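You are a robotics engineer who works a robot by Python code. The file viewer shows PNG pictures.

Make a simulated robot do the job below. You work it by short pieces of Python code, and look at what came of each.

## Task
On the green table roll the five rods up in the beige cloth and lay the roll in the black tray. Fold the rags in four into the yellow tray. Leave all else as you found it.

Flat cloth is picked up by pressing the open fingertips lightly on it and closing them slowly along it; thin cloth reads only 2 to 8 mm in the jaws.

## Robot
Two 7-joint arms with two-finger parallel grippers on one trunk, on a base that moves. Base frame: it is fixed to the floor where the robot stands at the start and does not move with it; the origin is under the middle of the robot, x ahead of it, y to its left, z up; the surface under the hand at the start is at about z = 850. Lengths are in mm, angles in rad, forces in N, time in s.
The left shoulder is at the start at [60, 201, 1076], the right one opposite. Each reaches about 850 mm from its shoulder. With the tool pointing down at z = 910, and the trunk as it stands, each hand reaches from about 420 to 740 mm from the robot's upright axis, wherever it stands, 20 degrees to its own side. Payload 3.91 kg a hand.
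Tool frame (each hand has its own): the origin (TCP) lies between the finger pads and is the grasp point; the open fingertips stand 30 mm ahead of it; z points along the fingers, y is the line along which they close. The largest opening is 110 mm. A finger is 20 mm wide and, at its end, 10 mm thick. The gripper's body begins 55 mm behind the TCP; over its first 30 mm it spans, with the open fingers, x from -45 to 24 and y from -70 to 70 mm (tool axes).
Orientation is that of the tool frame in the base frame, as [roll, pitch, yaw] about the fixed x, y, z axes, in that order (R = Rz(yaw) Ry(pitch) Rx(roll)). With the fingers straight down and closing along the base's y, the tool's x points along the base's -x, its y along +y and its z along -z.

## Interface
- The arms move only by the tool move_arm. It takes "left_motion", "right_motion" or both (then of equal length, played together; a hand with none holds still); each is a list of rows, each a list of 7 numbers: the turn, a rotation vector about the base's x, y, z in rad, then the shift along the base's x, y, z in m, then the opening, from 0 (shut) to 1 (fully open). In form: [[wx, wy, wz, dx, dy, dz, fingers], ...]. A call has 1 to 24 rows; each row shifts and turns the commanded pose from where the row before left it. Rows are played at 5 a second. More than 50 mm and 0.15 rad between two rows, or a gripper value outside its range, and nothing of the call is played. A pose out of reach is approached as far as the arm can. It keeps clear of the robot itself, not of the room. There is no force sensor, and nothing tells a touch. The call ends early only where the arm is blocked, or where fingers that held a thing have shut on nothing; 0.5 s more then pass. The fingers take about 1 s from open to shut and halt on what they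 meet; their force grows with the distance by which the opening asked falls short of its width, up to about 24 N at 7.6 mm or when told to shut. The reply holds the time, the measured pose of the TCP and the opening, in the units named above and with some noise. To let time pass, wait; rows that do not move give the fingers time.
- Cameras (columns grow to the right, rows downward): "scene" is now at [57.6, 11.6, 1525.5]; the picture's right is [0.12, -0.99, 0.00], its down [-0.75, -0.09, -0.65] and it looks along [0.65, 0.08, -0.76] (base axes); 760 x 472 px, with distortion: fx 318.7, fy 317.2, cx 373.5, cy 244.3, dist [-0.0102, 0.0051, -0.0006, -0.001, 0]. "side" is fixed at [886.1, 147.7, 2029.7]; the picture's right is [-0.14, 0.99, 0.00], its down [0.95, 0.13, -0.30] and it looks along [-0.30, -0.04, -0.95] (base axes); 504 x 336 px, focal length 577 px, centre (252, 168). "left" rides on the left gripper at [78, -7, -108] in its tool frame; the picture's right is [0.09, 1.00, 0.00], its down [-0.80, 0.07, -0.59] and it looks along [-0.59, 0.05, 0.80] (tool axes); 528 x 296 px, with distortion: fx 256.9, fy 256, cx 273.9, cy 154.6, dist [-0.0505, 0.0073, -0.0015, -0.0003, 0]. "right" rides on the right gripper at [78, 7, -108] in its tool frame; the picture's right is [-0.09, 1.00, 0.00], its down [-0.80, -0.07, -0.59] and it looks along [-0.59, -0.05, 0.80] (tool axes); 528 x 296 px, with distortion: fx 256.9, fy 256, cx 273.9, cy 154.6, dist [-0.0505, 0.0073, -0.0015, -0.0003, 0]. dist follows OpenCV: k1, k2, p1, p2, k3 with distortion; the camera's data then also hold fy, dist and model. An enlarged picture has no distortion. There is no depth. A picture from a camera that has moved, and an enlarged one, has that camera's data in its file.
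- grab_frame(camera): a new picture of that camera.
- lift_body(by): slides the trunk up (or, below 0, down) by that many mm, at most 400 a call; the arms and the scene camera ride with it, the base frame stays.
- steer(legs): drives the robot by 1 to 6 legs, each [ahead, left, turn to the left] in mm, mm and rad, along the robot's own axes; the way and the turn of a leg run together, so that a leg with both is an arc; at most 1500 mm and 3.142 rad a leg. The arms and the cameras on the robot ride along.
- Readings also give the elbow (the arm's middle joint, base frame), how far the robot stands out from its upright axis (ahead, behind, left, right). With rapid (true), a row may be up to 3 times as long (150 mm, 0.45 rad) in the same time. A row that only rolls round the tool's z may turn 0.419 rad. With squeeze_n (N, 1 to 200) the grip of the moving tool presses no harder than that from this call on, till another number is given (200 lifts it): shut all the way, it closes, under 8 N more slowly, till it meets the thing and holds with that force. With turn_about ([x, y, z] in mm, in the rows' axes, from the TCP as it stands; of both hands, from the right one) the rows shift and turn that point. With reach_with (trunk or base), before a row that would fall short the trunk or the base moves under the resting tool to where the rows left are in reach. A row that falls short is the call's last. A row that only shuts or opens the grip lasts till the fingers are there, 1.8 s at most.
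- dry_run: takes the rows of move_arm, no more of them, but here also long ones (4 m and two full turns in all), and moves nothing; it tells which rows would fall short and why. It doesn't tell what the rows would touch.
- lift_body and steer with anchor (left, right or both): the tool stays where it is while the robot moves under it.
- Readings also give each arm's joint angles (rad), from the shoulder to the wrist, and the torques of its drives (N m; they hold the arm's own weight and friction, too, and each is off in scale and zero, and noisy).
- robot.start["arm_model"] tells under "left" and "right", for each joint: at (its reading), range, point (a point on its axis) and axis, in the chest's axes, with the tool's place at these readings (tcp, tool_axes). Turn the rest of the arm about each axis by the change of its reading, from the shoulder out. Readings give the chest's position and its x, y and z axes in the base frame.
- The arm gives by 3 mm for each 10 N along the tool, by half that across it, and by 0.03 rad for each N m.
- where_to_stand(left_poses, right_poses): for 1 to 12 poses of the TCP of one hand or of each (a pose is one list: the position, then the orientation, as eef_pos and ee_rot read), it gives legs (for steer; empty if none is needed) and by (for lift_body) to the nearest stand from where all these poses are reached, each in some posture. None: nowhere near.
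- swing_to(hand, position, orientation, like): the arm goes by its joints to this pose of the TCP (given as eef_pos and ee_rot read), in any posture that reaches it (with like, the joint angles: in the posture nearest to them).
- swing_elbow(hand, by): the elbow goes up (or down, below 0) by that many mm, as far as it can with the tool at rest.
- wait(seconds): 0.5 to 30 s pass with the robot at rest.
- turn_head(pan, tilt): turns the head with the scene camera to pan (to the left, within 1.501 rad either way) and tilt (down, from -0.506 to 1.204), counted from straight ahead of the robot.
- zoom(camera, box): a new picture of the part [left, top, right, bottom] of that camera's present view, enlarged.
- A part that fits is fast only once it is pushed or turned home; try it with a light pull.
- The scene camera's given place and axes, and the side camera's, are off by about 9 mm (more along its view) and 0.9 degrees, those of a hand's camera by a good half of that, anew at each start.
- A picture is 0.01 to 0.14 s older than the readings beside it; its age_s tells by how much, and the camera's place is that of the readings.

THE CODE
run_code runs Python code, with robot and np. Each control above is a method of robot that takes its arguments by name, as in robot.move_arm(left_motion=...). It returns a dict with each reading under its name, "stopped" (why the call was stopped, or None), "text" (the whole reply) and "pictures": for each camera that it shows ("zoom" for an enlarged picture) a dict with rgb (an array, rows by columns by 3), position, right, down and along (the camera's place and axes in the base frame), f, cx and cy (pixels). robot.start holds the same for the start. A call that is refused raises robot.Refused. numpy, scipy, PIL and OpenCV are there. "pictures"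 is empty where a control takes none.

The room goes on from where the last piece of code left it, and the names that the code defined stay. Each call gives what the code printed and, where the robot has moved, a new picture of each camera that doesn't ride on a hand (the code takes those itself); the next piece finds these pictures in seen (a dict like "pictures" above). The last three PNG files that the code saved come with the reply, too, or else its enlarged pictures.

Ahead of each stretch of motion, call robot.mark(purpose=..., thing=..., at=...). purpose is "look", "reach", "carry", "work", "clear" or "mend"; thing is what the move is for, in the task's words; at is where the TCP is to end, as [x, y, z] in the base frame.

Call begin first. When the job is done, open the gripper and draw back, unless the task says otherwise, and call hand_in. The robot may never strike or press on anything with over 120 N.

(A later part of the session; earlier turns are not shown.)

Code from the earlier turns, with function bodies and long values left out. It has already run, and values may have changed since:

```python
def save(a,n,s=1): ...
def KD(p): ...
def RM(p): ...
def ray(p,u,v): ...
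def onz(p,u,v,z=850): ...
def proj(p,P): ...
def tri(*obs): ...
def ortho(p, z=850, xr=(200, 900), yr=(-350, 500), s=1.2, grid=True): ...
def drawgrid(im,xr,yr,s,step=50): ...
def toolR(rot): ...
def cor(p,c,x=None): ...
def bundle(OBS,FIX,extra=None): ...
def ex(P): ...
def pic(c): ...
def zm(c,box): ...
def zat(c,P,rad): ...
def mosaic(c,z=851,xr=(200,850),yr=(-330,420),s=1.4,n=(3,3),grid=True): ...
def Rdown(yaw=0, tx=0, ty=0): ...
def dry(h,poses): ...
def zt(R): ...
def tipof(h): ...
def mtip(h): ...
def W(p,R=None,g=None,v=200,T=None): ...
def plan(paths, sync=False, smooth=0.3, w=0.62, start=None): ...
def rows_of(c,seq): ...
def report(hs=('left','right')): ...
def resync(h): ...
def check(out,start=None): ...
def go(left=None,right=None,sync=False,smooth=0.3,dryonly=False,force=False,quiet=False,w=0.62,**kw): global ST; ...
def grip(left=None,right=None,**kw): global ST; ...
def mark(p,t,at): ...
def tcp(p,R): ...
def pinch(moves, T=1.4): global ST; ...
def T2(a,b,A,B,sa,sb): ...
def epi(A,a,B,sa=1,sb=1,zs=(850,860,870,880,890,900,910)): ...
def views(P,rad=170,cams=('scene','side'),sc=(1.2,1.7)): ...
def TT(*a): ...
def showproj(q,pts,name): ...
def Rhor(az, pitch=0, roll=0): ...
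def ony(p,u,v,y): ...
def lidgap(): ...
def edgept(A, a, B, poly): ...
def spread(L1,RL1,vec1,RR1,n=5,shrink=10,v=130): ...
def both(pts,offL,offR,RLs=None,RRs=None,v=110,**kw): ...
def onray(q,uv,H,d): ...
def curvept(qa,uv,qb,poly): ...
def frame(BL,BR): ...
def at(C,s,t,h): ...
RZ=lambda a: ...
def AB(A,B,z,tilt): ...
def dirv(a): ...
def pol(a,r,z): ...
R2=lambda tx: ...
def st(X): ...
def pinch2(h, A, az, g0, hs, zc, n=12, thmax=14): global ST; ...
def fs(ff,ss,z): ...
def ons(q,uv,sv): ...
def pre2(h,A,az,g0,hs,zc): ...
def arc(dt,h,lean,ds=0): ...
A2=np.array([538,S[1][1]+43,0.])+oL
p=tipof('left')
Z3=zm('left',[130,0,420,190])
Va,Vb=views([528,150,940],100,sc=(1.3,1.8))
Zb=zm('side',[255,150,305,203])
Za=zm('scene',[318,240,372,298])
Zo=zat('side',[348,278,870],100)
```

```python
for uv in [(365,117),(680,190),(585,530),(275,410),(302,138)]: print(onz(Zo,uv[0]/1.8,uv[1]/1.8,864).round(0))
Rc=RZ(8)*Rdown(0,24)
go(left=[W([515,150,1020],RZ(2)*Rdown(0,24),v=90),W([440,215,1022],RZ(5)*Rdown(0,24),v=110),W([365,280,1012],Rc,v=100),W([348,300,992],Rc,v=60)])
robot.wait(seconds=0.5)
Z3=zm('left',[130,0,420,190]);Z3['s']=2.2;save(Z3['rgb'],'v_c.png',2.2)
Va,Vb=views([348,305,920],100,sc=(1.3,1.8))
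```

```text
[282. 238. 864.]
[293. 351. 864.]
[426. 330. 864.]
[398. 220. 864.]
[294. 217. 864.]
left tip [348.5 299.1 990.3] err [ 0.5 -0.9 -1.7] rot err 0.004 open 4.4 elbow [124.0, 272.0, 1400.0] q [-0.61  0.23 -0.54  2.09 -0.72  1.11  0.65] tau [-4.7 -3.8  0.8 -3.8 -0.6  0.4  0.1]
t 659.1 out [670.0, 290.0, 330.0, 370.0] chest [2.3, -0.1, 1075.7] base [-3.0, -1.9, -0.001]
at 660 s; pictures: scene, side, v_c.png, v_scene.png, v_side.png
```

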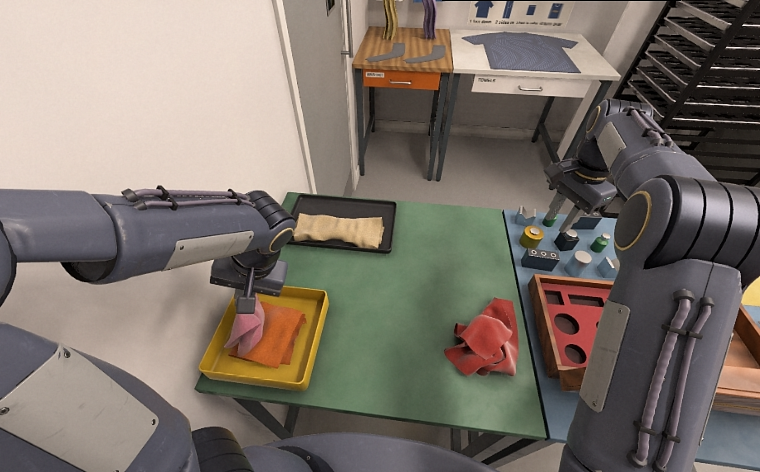

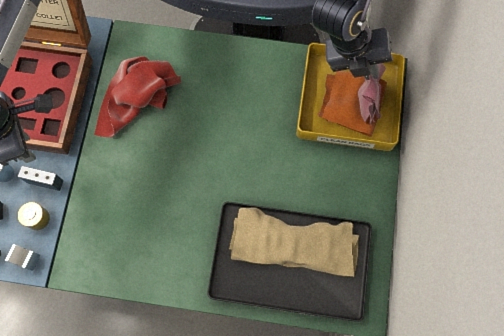

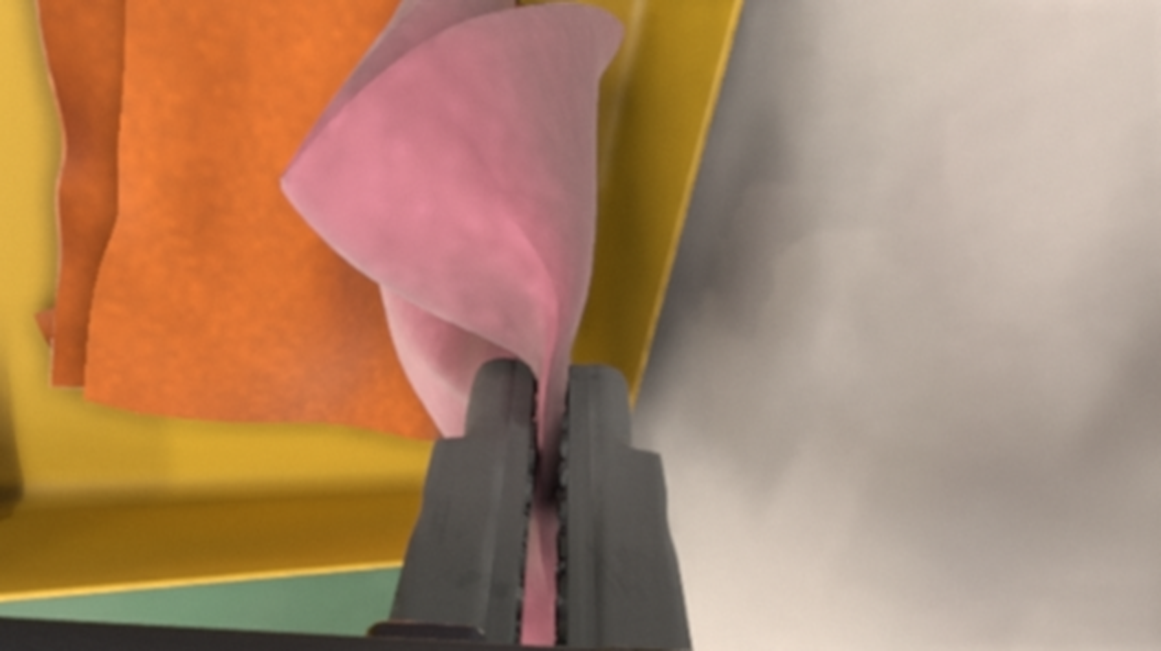

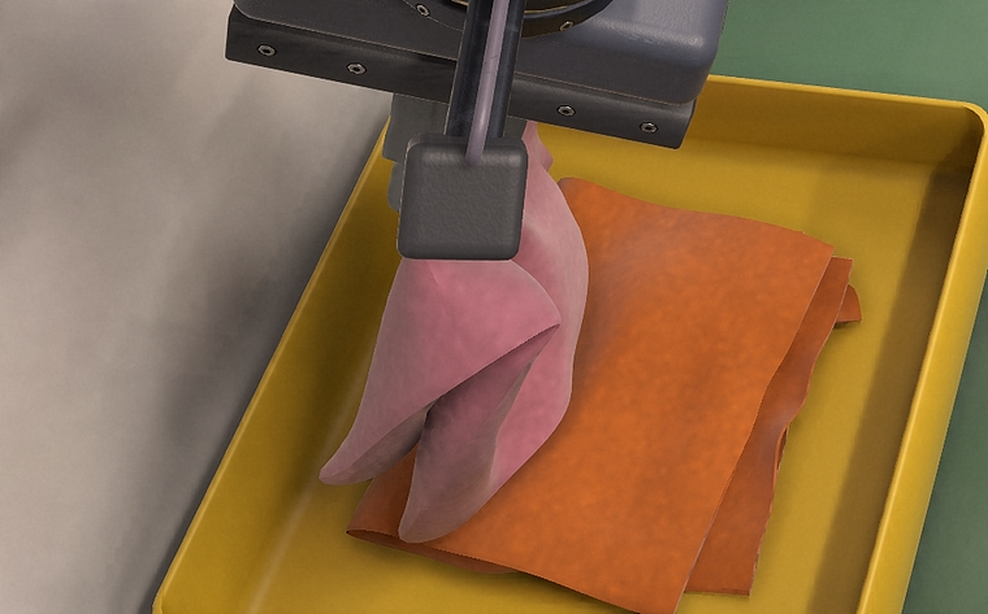

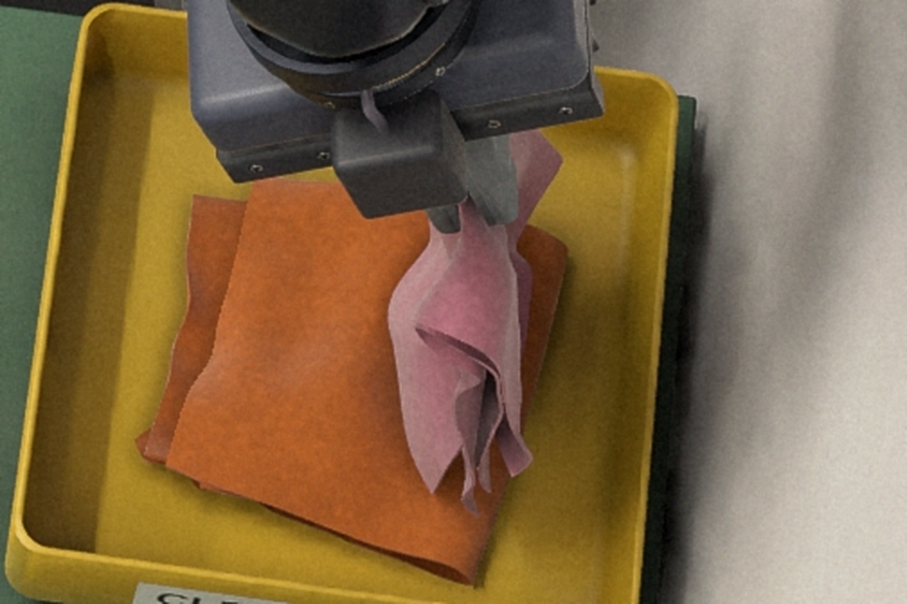

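```python
Zb=zm('side',[350,88,392,130]);Zb['s']=2.6;save(Zb['rgb'],'v_b.png',2.6)
Za=zm('scene',[220,305,275,360]);Za['s']=1.5;save(Za['rgb'],'v_a.png',1.5)
TT((Va,(319,477)),(Vb,(563,160)))
```

```text
[288.6 336.8 918.3] [0.4 0.4]
at 661 s; pictures: v_b.png, v_a.png
```

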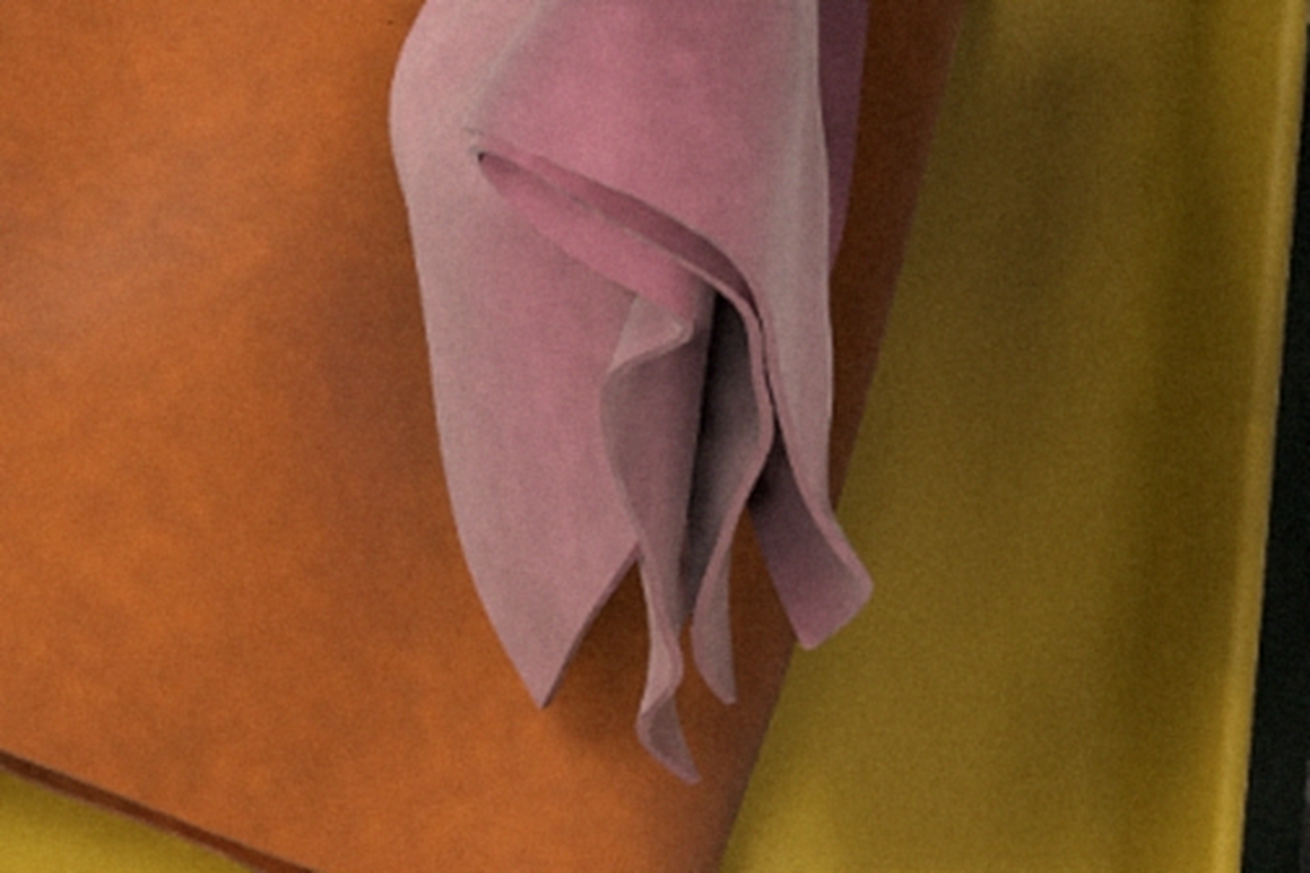

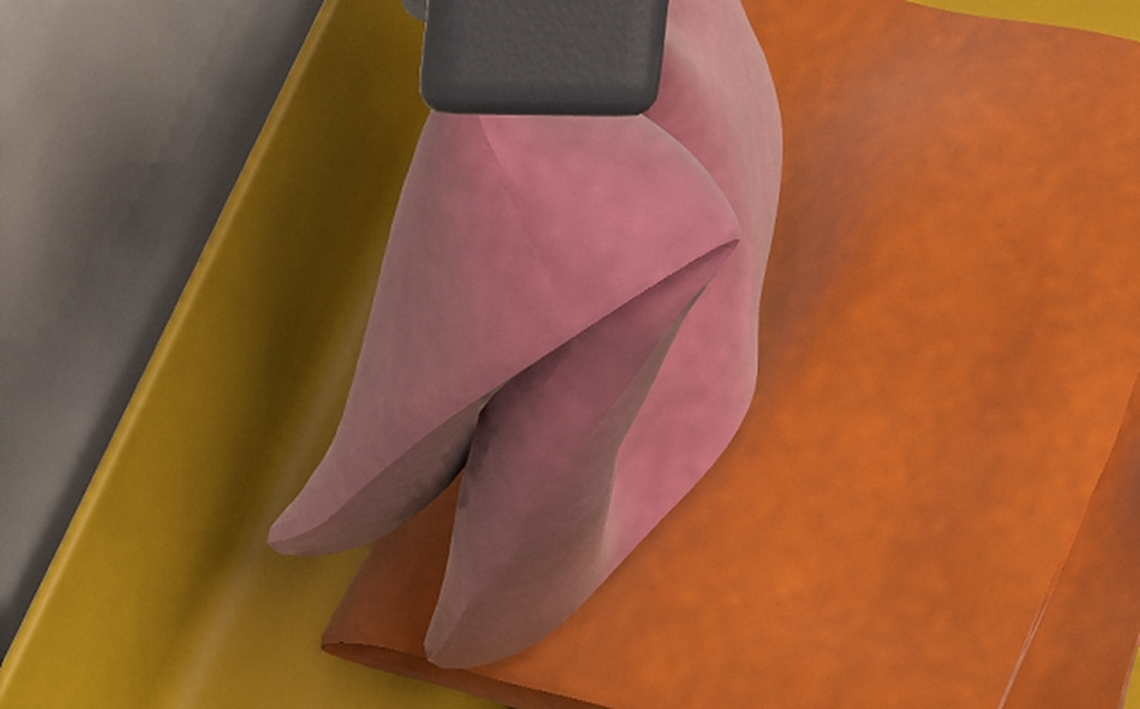

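```python
TT((Za,(757,385)),(Zb,(392,100)))
def Rl(l,yw=-4): return RZ(yw)*Rdown(0,l)
go(left=[W([352,328,985],Rl(29),v=60),W([352,328,964],Rl(29),v=45),W([351,316,955],Rl(29),v=40),W([350,294,947],Rl(28),v=45)])
Z3=zm('left',[130,0,420,190]);Z3['s']=2.2;save(Z3['rgb'],'v_c.png',2.2)
Va,Vb=views([348,305,900],100,sc=(1.3,1.8))
```

```text
[337.2 288.2 881.9] [0.9 0.9]
left tip [350.5 292.8 944.9] err [ 0.5 -1.2 -2.1] rot err 0.004 open 4.4 elbow [156.0, 247.0, 1397.0] q [-0.61  0.35 -0.52  2.22 -0.89  0.91  0.71] tau [-4.3 -4.4  0.8 -3.1 -0.5  0.4  0. ]
t 663.0 out [670.0, 290.0, 300.0, 370.0] chest [2.2, -0.2, 1075.7] base [-3.0, -1.9, -0.001]
at 663 s; pictures: scene, side, v_c.png, v_scene.png, v_side.png
```

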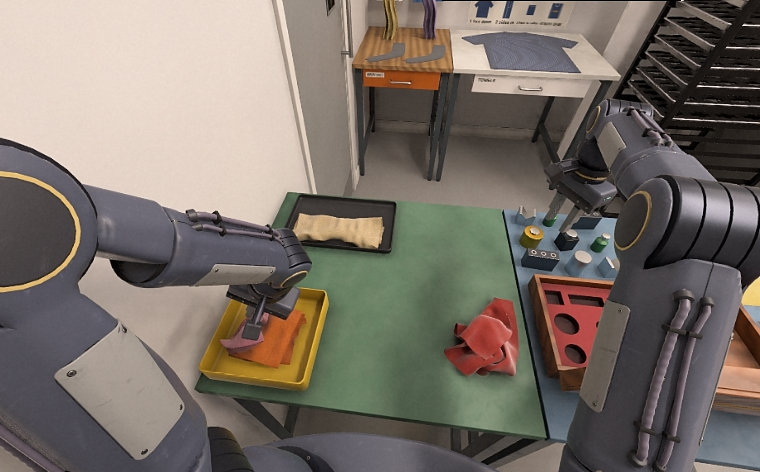

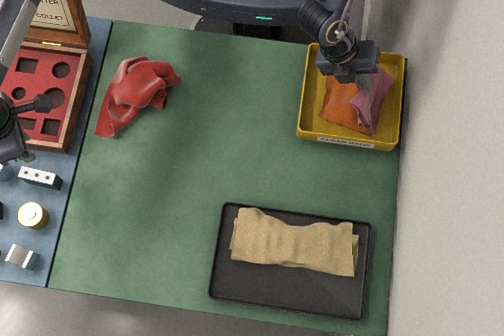

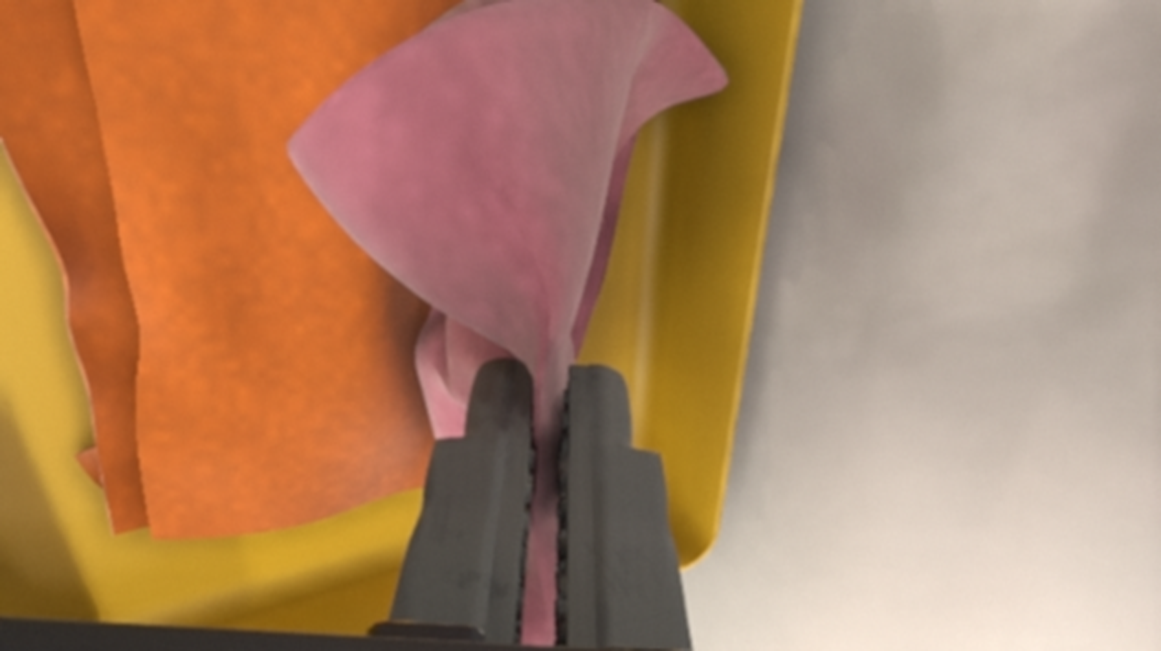

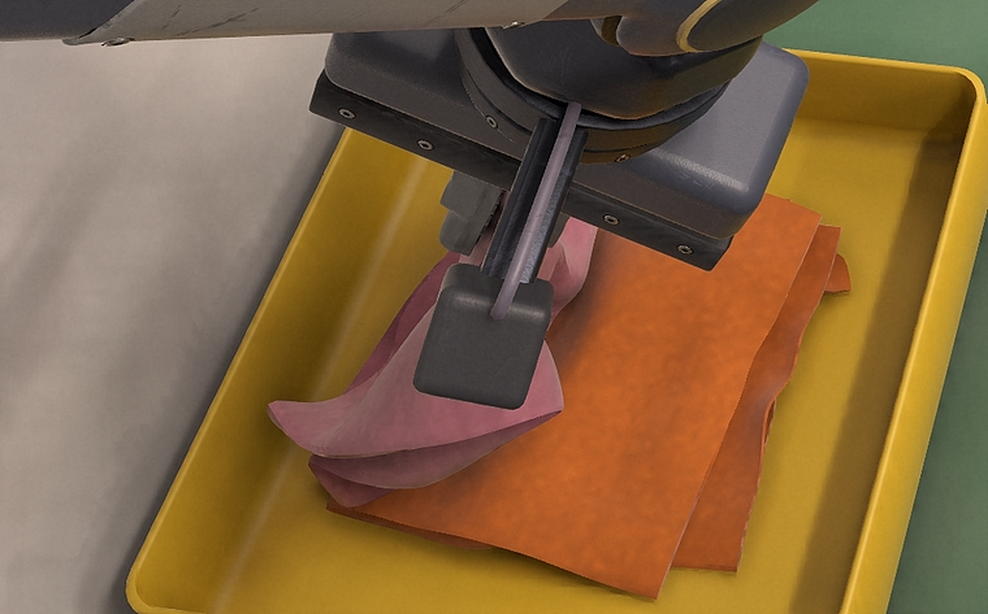

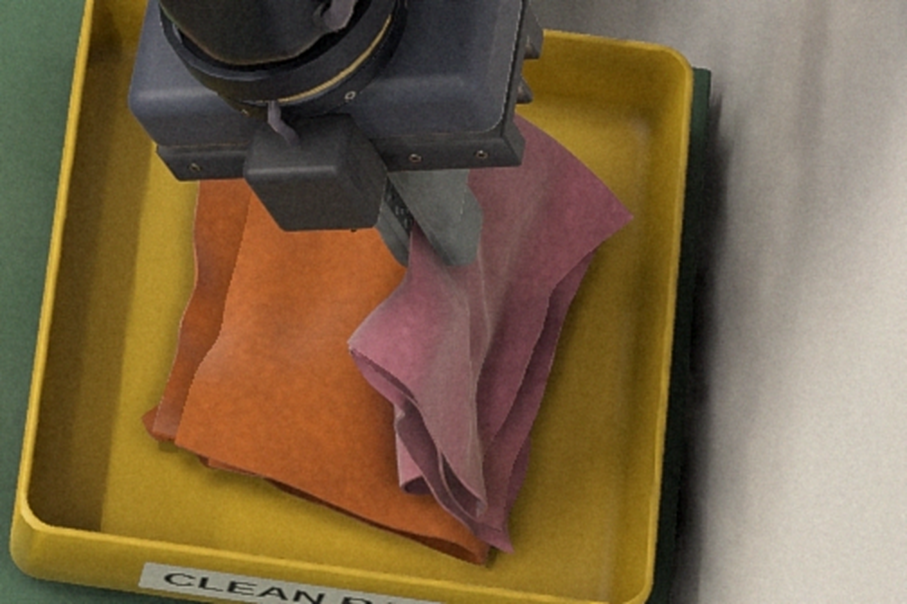

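```python
Zb=zm('side',[345,98,390,140]);Zb['s']=2.6;save(Zb['rgb'],'v_b.png',2.6)
Za=zm('scene',[215,315,275,365]);Za['s']=1.5;save(Za['rgb'],'v_a.png',1.5)
Zl=zm('left',[205,80,285,150]);Zl['s']=2;save(Zl['rgb'],'v_c.png',2)
```

```text
at 663 s; pictures: v_b.png, v_a.png, v_c.png
```

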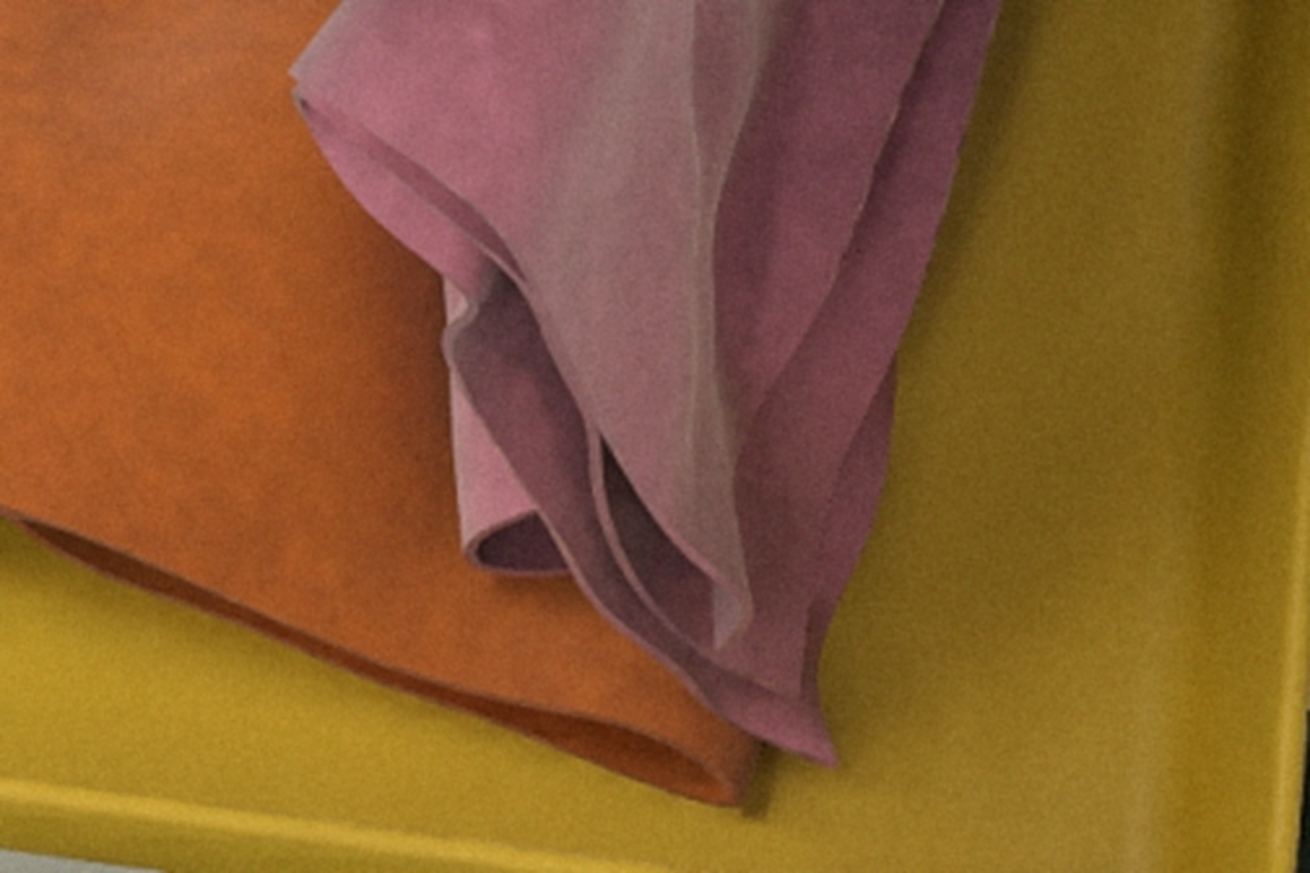

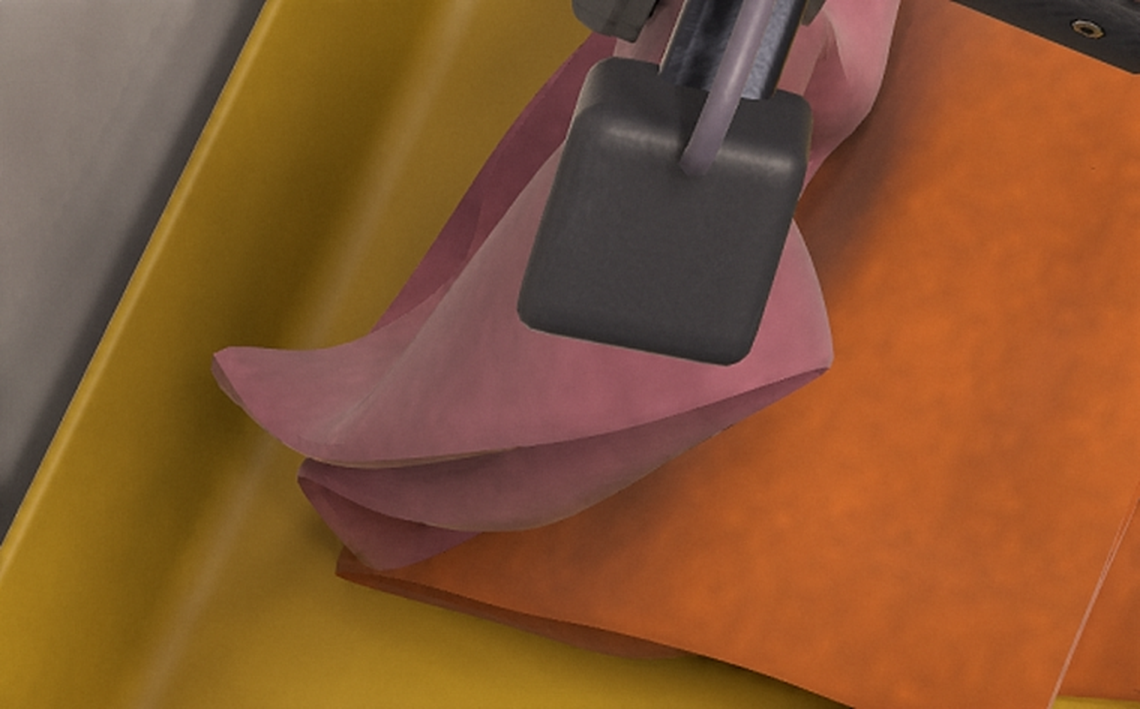

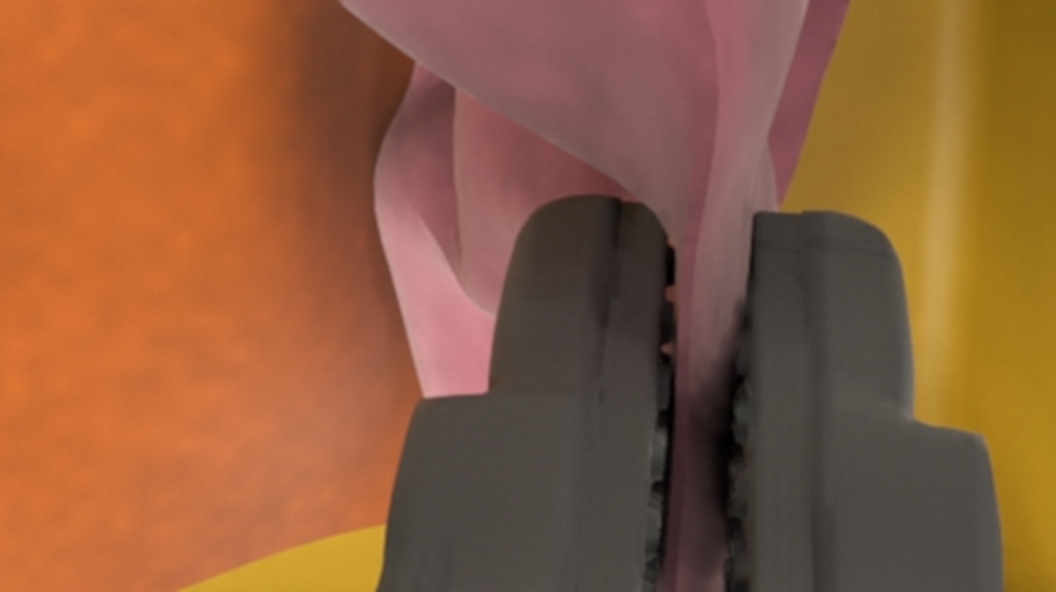

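```python
go(left=[W([349,266,936],Rl(25),v=50),W([348,246,910],Rl(18),v=50),W([347,238,889],Rl(11),v=40)])
Z3=zm('left',[130,0,420,190]);Z3['s']=2.2;save(Z3['rgb'],'v_c.png',2.2)
Va,Vb=views([348,275,880],100,sc=(1.3,1.8))
```

```text
left tip [347.6 237.3 887.5] err [ 0.6 -0.7 -1.5] rot err 0.009 open 4.4 elbow [188.0, 252.0, 1385.0] q [-0.43  0.43 -0.41  2.24 -0.67  0.63  0.56] tau [-4.2 -5.2  1.1 -2.9 -0.   0.  -0. ]
t 665.6 out [670.0, 290.0, 310.0, 370.0] chest [2.3, -0.1, 1075.7] base [-3.0, -1.9, -0.001]
at 666 s; pictures: scene, side, v_c.png, v_scene.png, v_side.png
```

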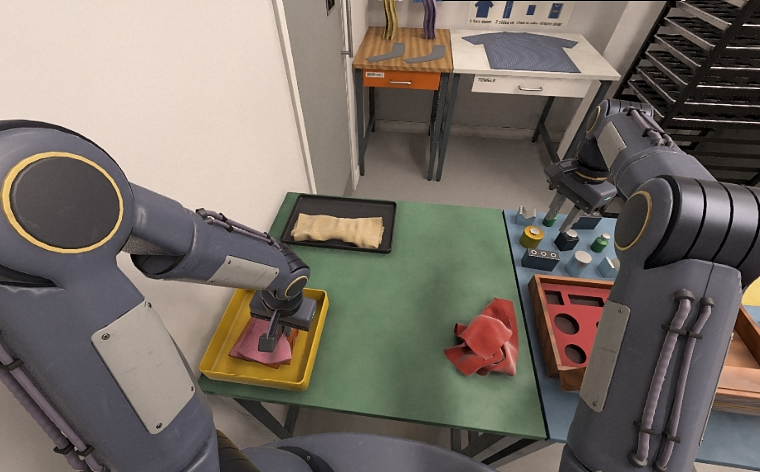

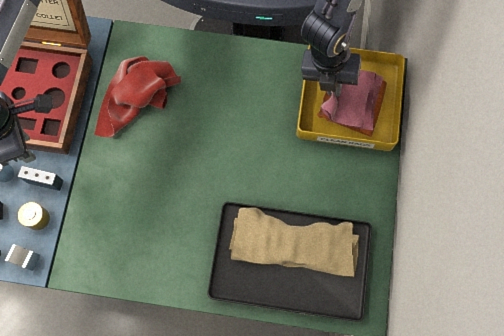

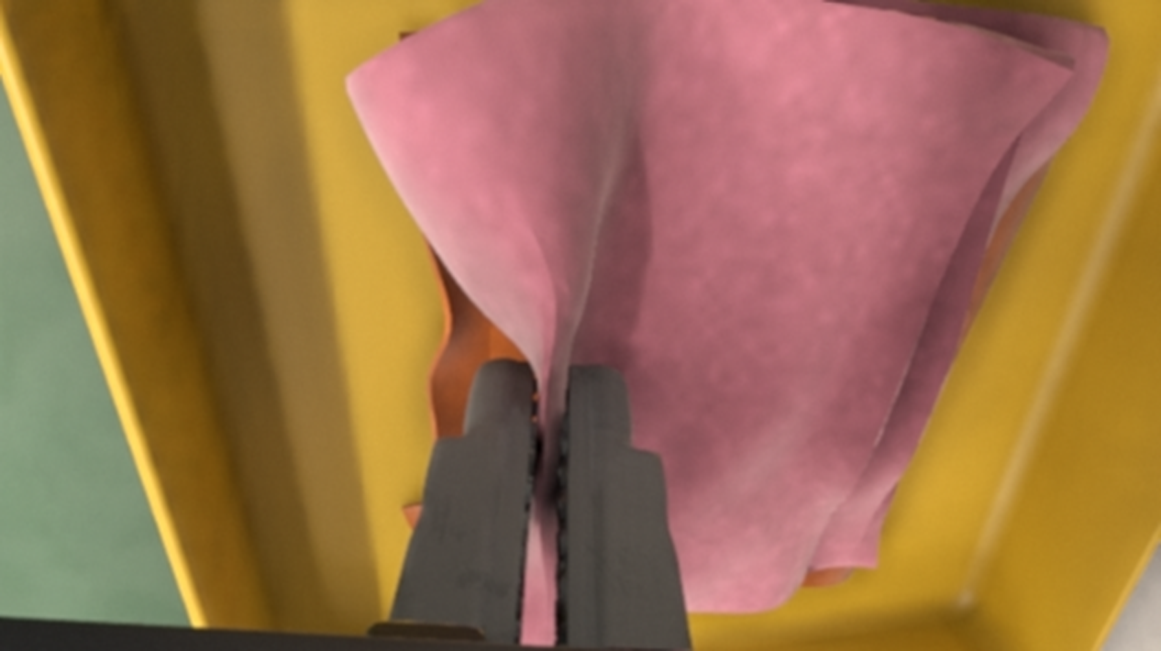

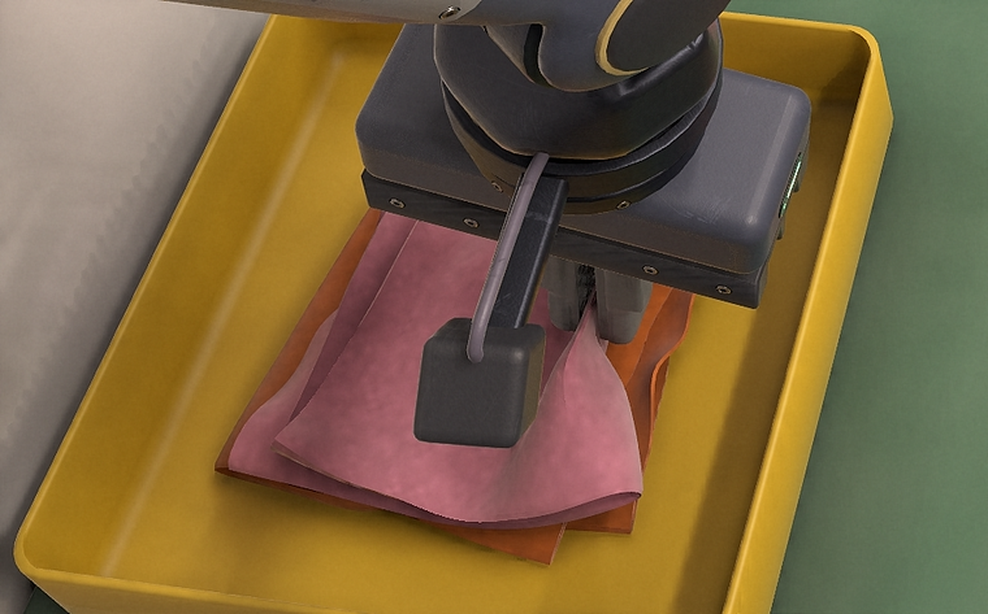

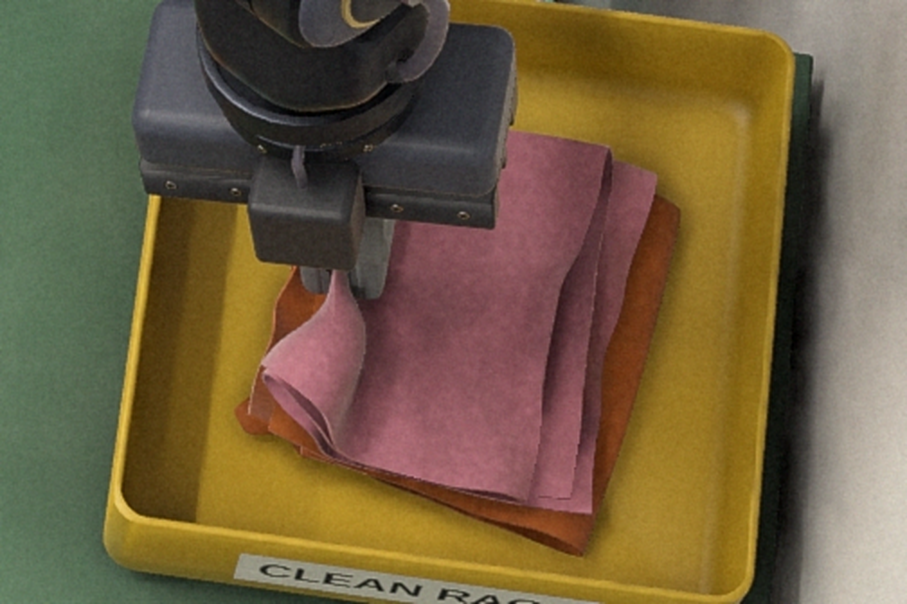

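```python
mark('clear','pink rag',tcp(np.array([375,170,985.]),Rl(3)))
go(left=[W([347,237,882],Rl(7),v=30),W([346,225,884],Rl(5),34,T=0.9),W([346,220,910],Rl(4),34,v=70),W([352,212,950],Rl(3),40,v=120),W([400,110,985],Rl(0),44,v=160)])
Va,Vb=views([348,275,875],100,sc=(1.3,1.8))
```

```text
left tip [400.7 108.6 983.3] err [ 0.7 -1.4 -1.7] rot err 0.007 open 43.7 elbow [176.0, 248.0, 1390.0] q [-0.51  0.4  -0.16  1.9  -0.32  0.99  0.49] tau [-4.5 -7.   1.4 -3.9  0.  -0.1  0. ]
t 669.2 out [670.0, 290.0, 310.0, 370.0] chest [2.4, -0.3, 1075.7] base [-3.0, -1.9, -0.001]
at 669 s; pictures: scene, side, v_scene.png, v_side.png
```

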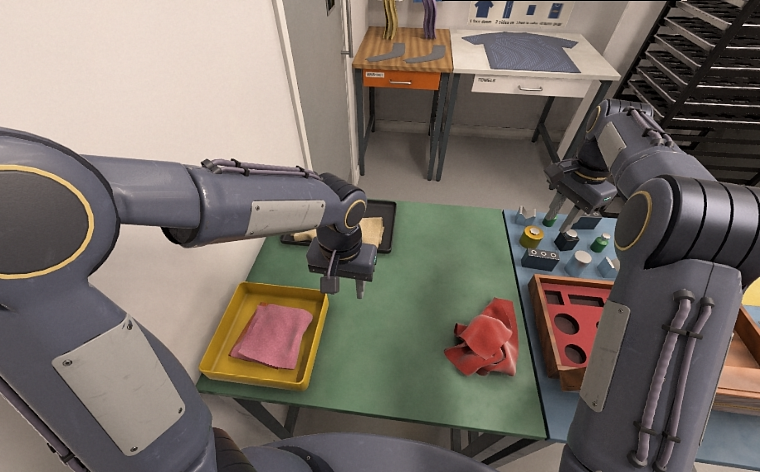

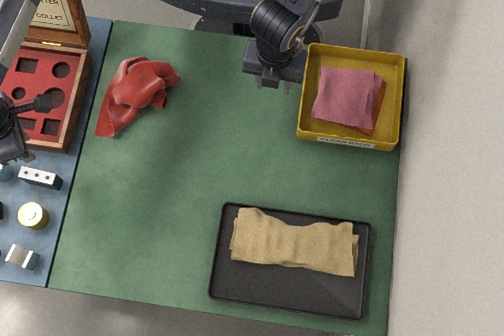

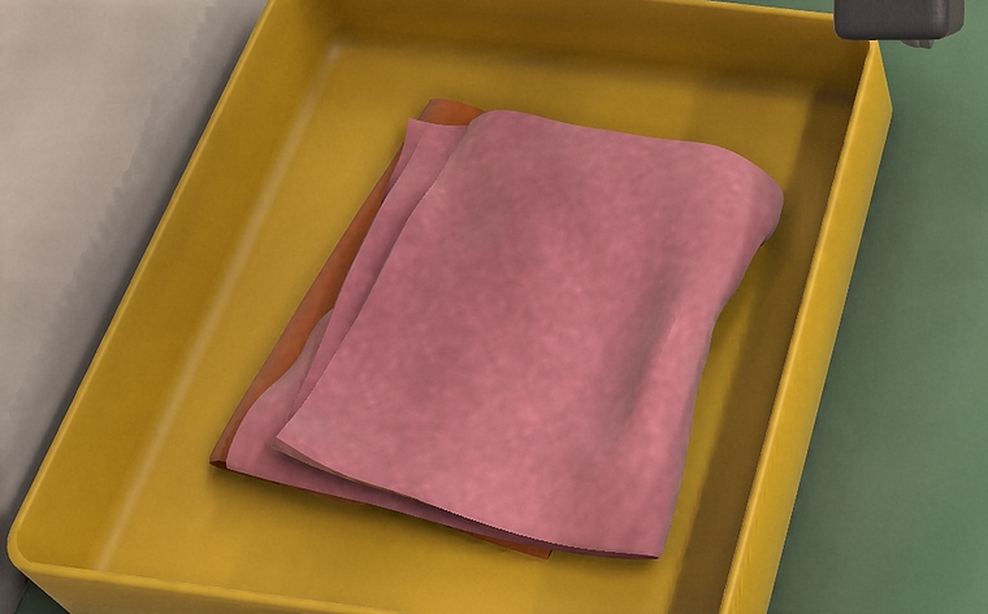

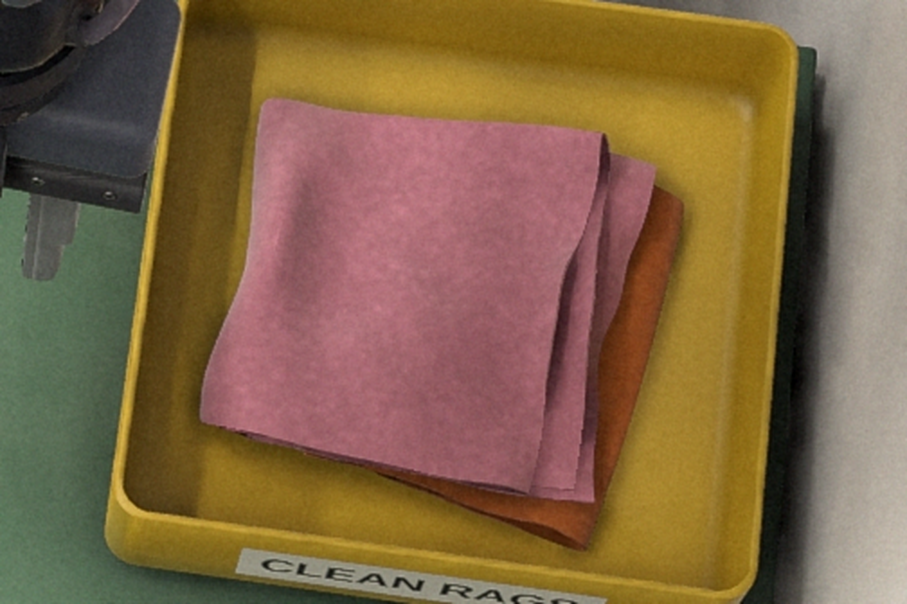

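```python
Pk=[TT((Va,(276,437)),(Vb,(603,133))),TT((Va,(657,556)),(Vb,(264,102))),TT((Va,(408,119)),(Vb,(594,502)))]
Va,Vb=views([420,-185,870],115,sc=(1.7,2.4))
Vr=pic('right');Vr['s']=2;save(Vr['rgb'],'v_right.png',2)
```

```text
[289.9 315.1 899.2] [0.5 0.5]
[280.3 202.5 869.7] [0.1 0.1]
[411.4 329.3 871.5] [0.3 0.3]
at 669 s; pictures: v_scene.png, v_side.png, v_right.png
```

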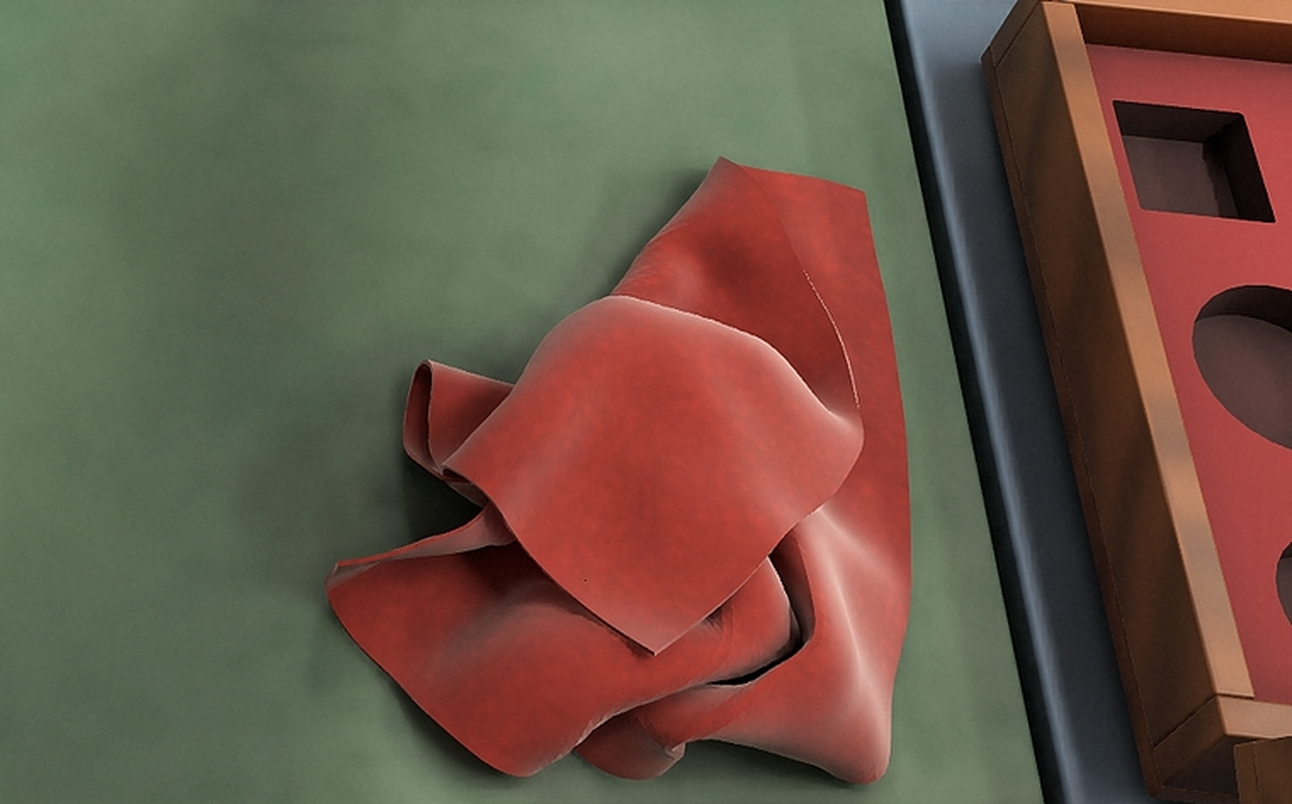

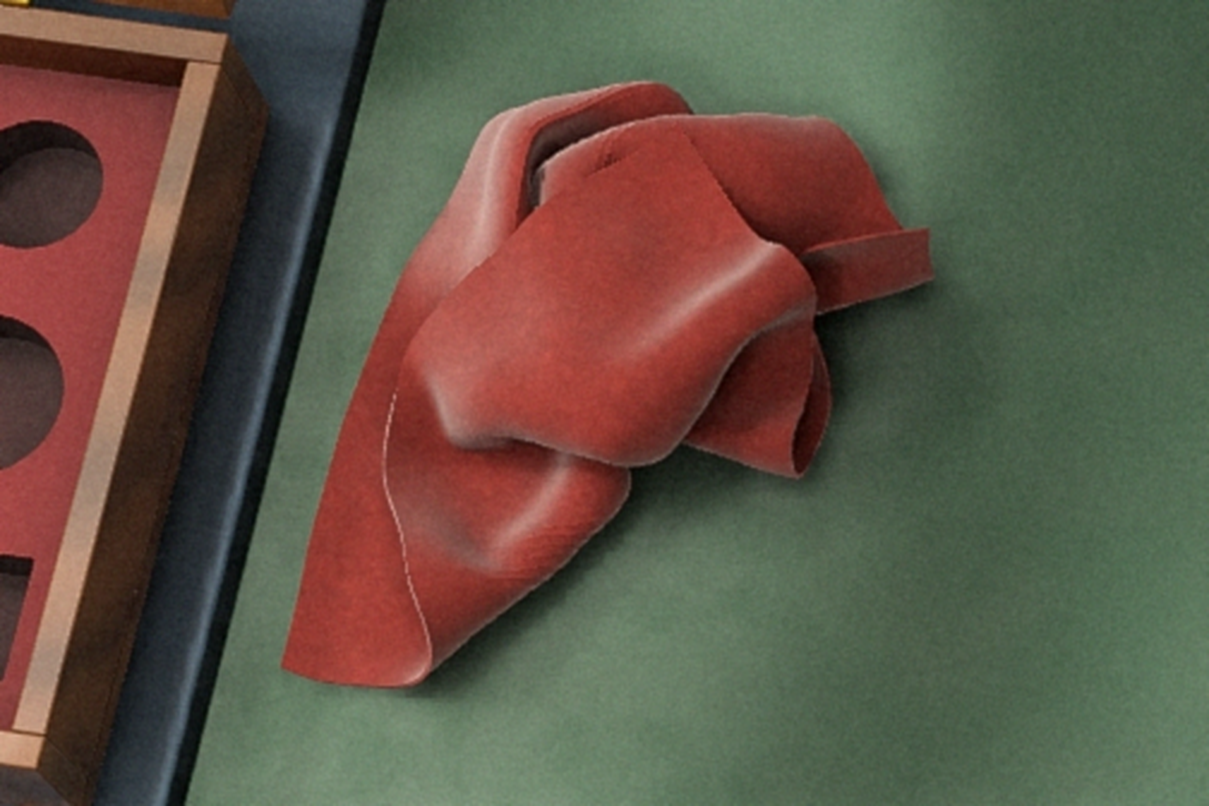

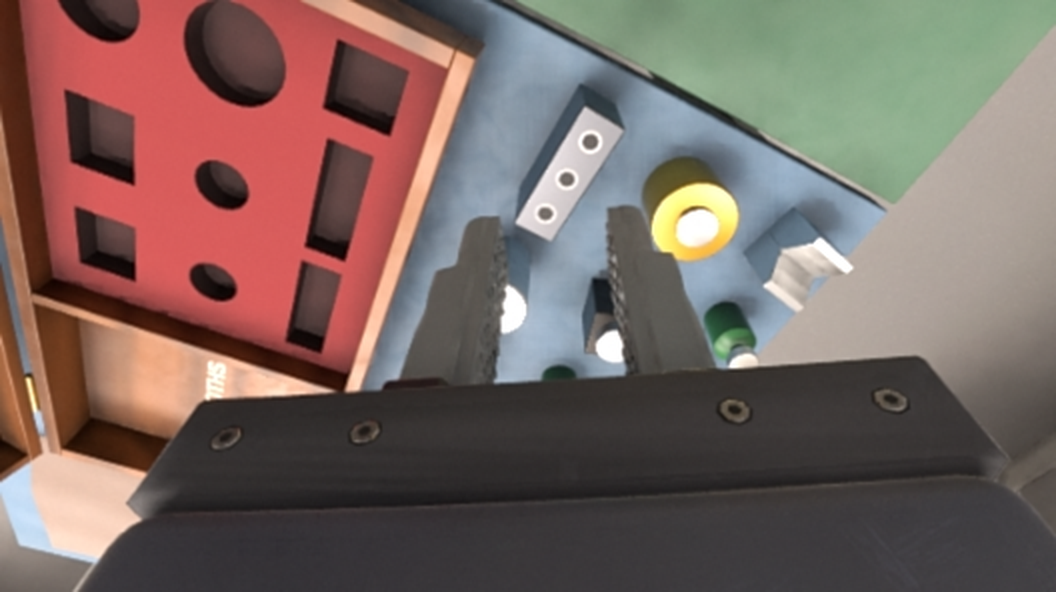

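```python
R1=TT((Va,(865,192)),(Vb,(281,665)));R2=TT((Va,(654,654)),(Vb,(683,130)));R4=TT((Va,(338,563)),(Vb,(930,228)));TT((Va,(327,590)),(Vb,(934,278)))
Za=zat('scene',[375,-125,862],35);Za['s']=1.6;save(Za['rgb'],'v_a.png',1.6)
Zb=zat('side',[375,-125,862],40);Zb['s']=2.4;save(Zb['rgb'],'v_b.png',2.4)
Vl=pic('left');Vl['s']=2;save(Vl['rgb'],'v_c.png',2)
```

```text
[ 508.2 -264.7  852. ] [1.1 1.1]
[ 339.4 -175.   889.4] [0.2 0.2]
[356.3 -98.3 882.7] [0.8 0.8]
[360.1 -99.6 856.5] [0.8 0.8]
at 669 s; pictures: v_a.png, v_b.png, v_c.png
```

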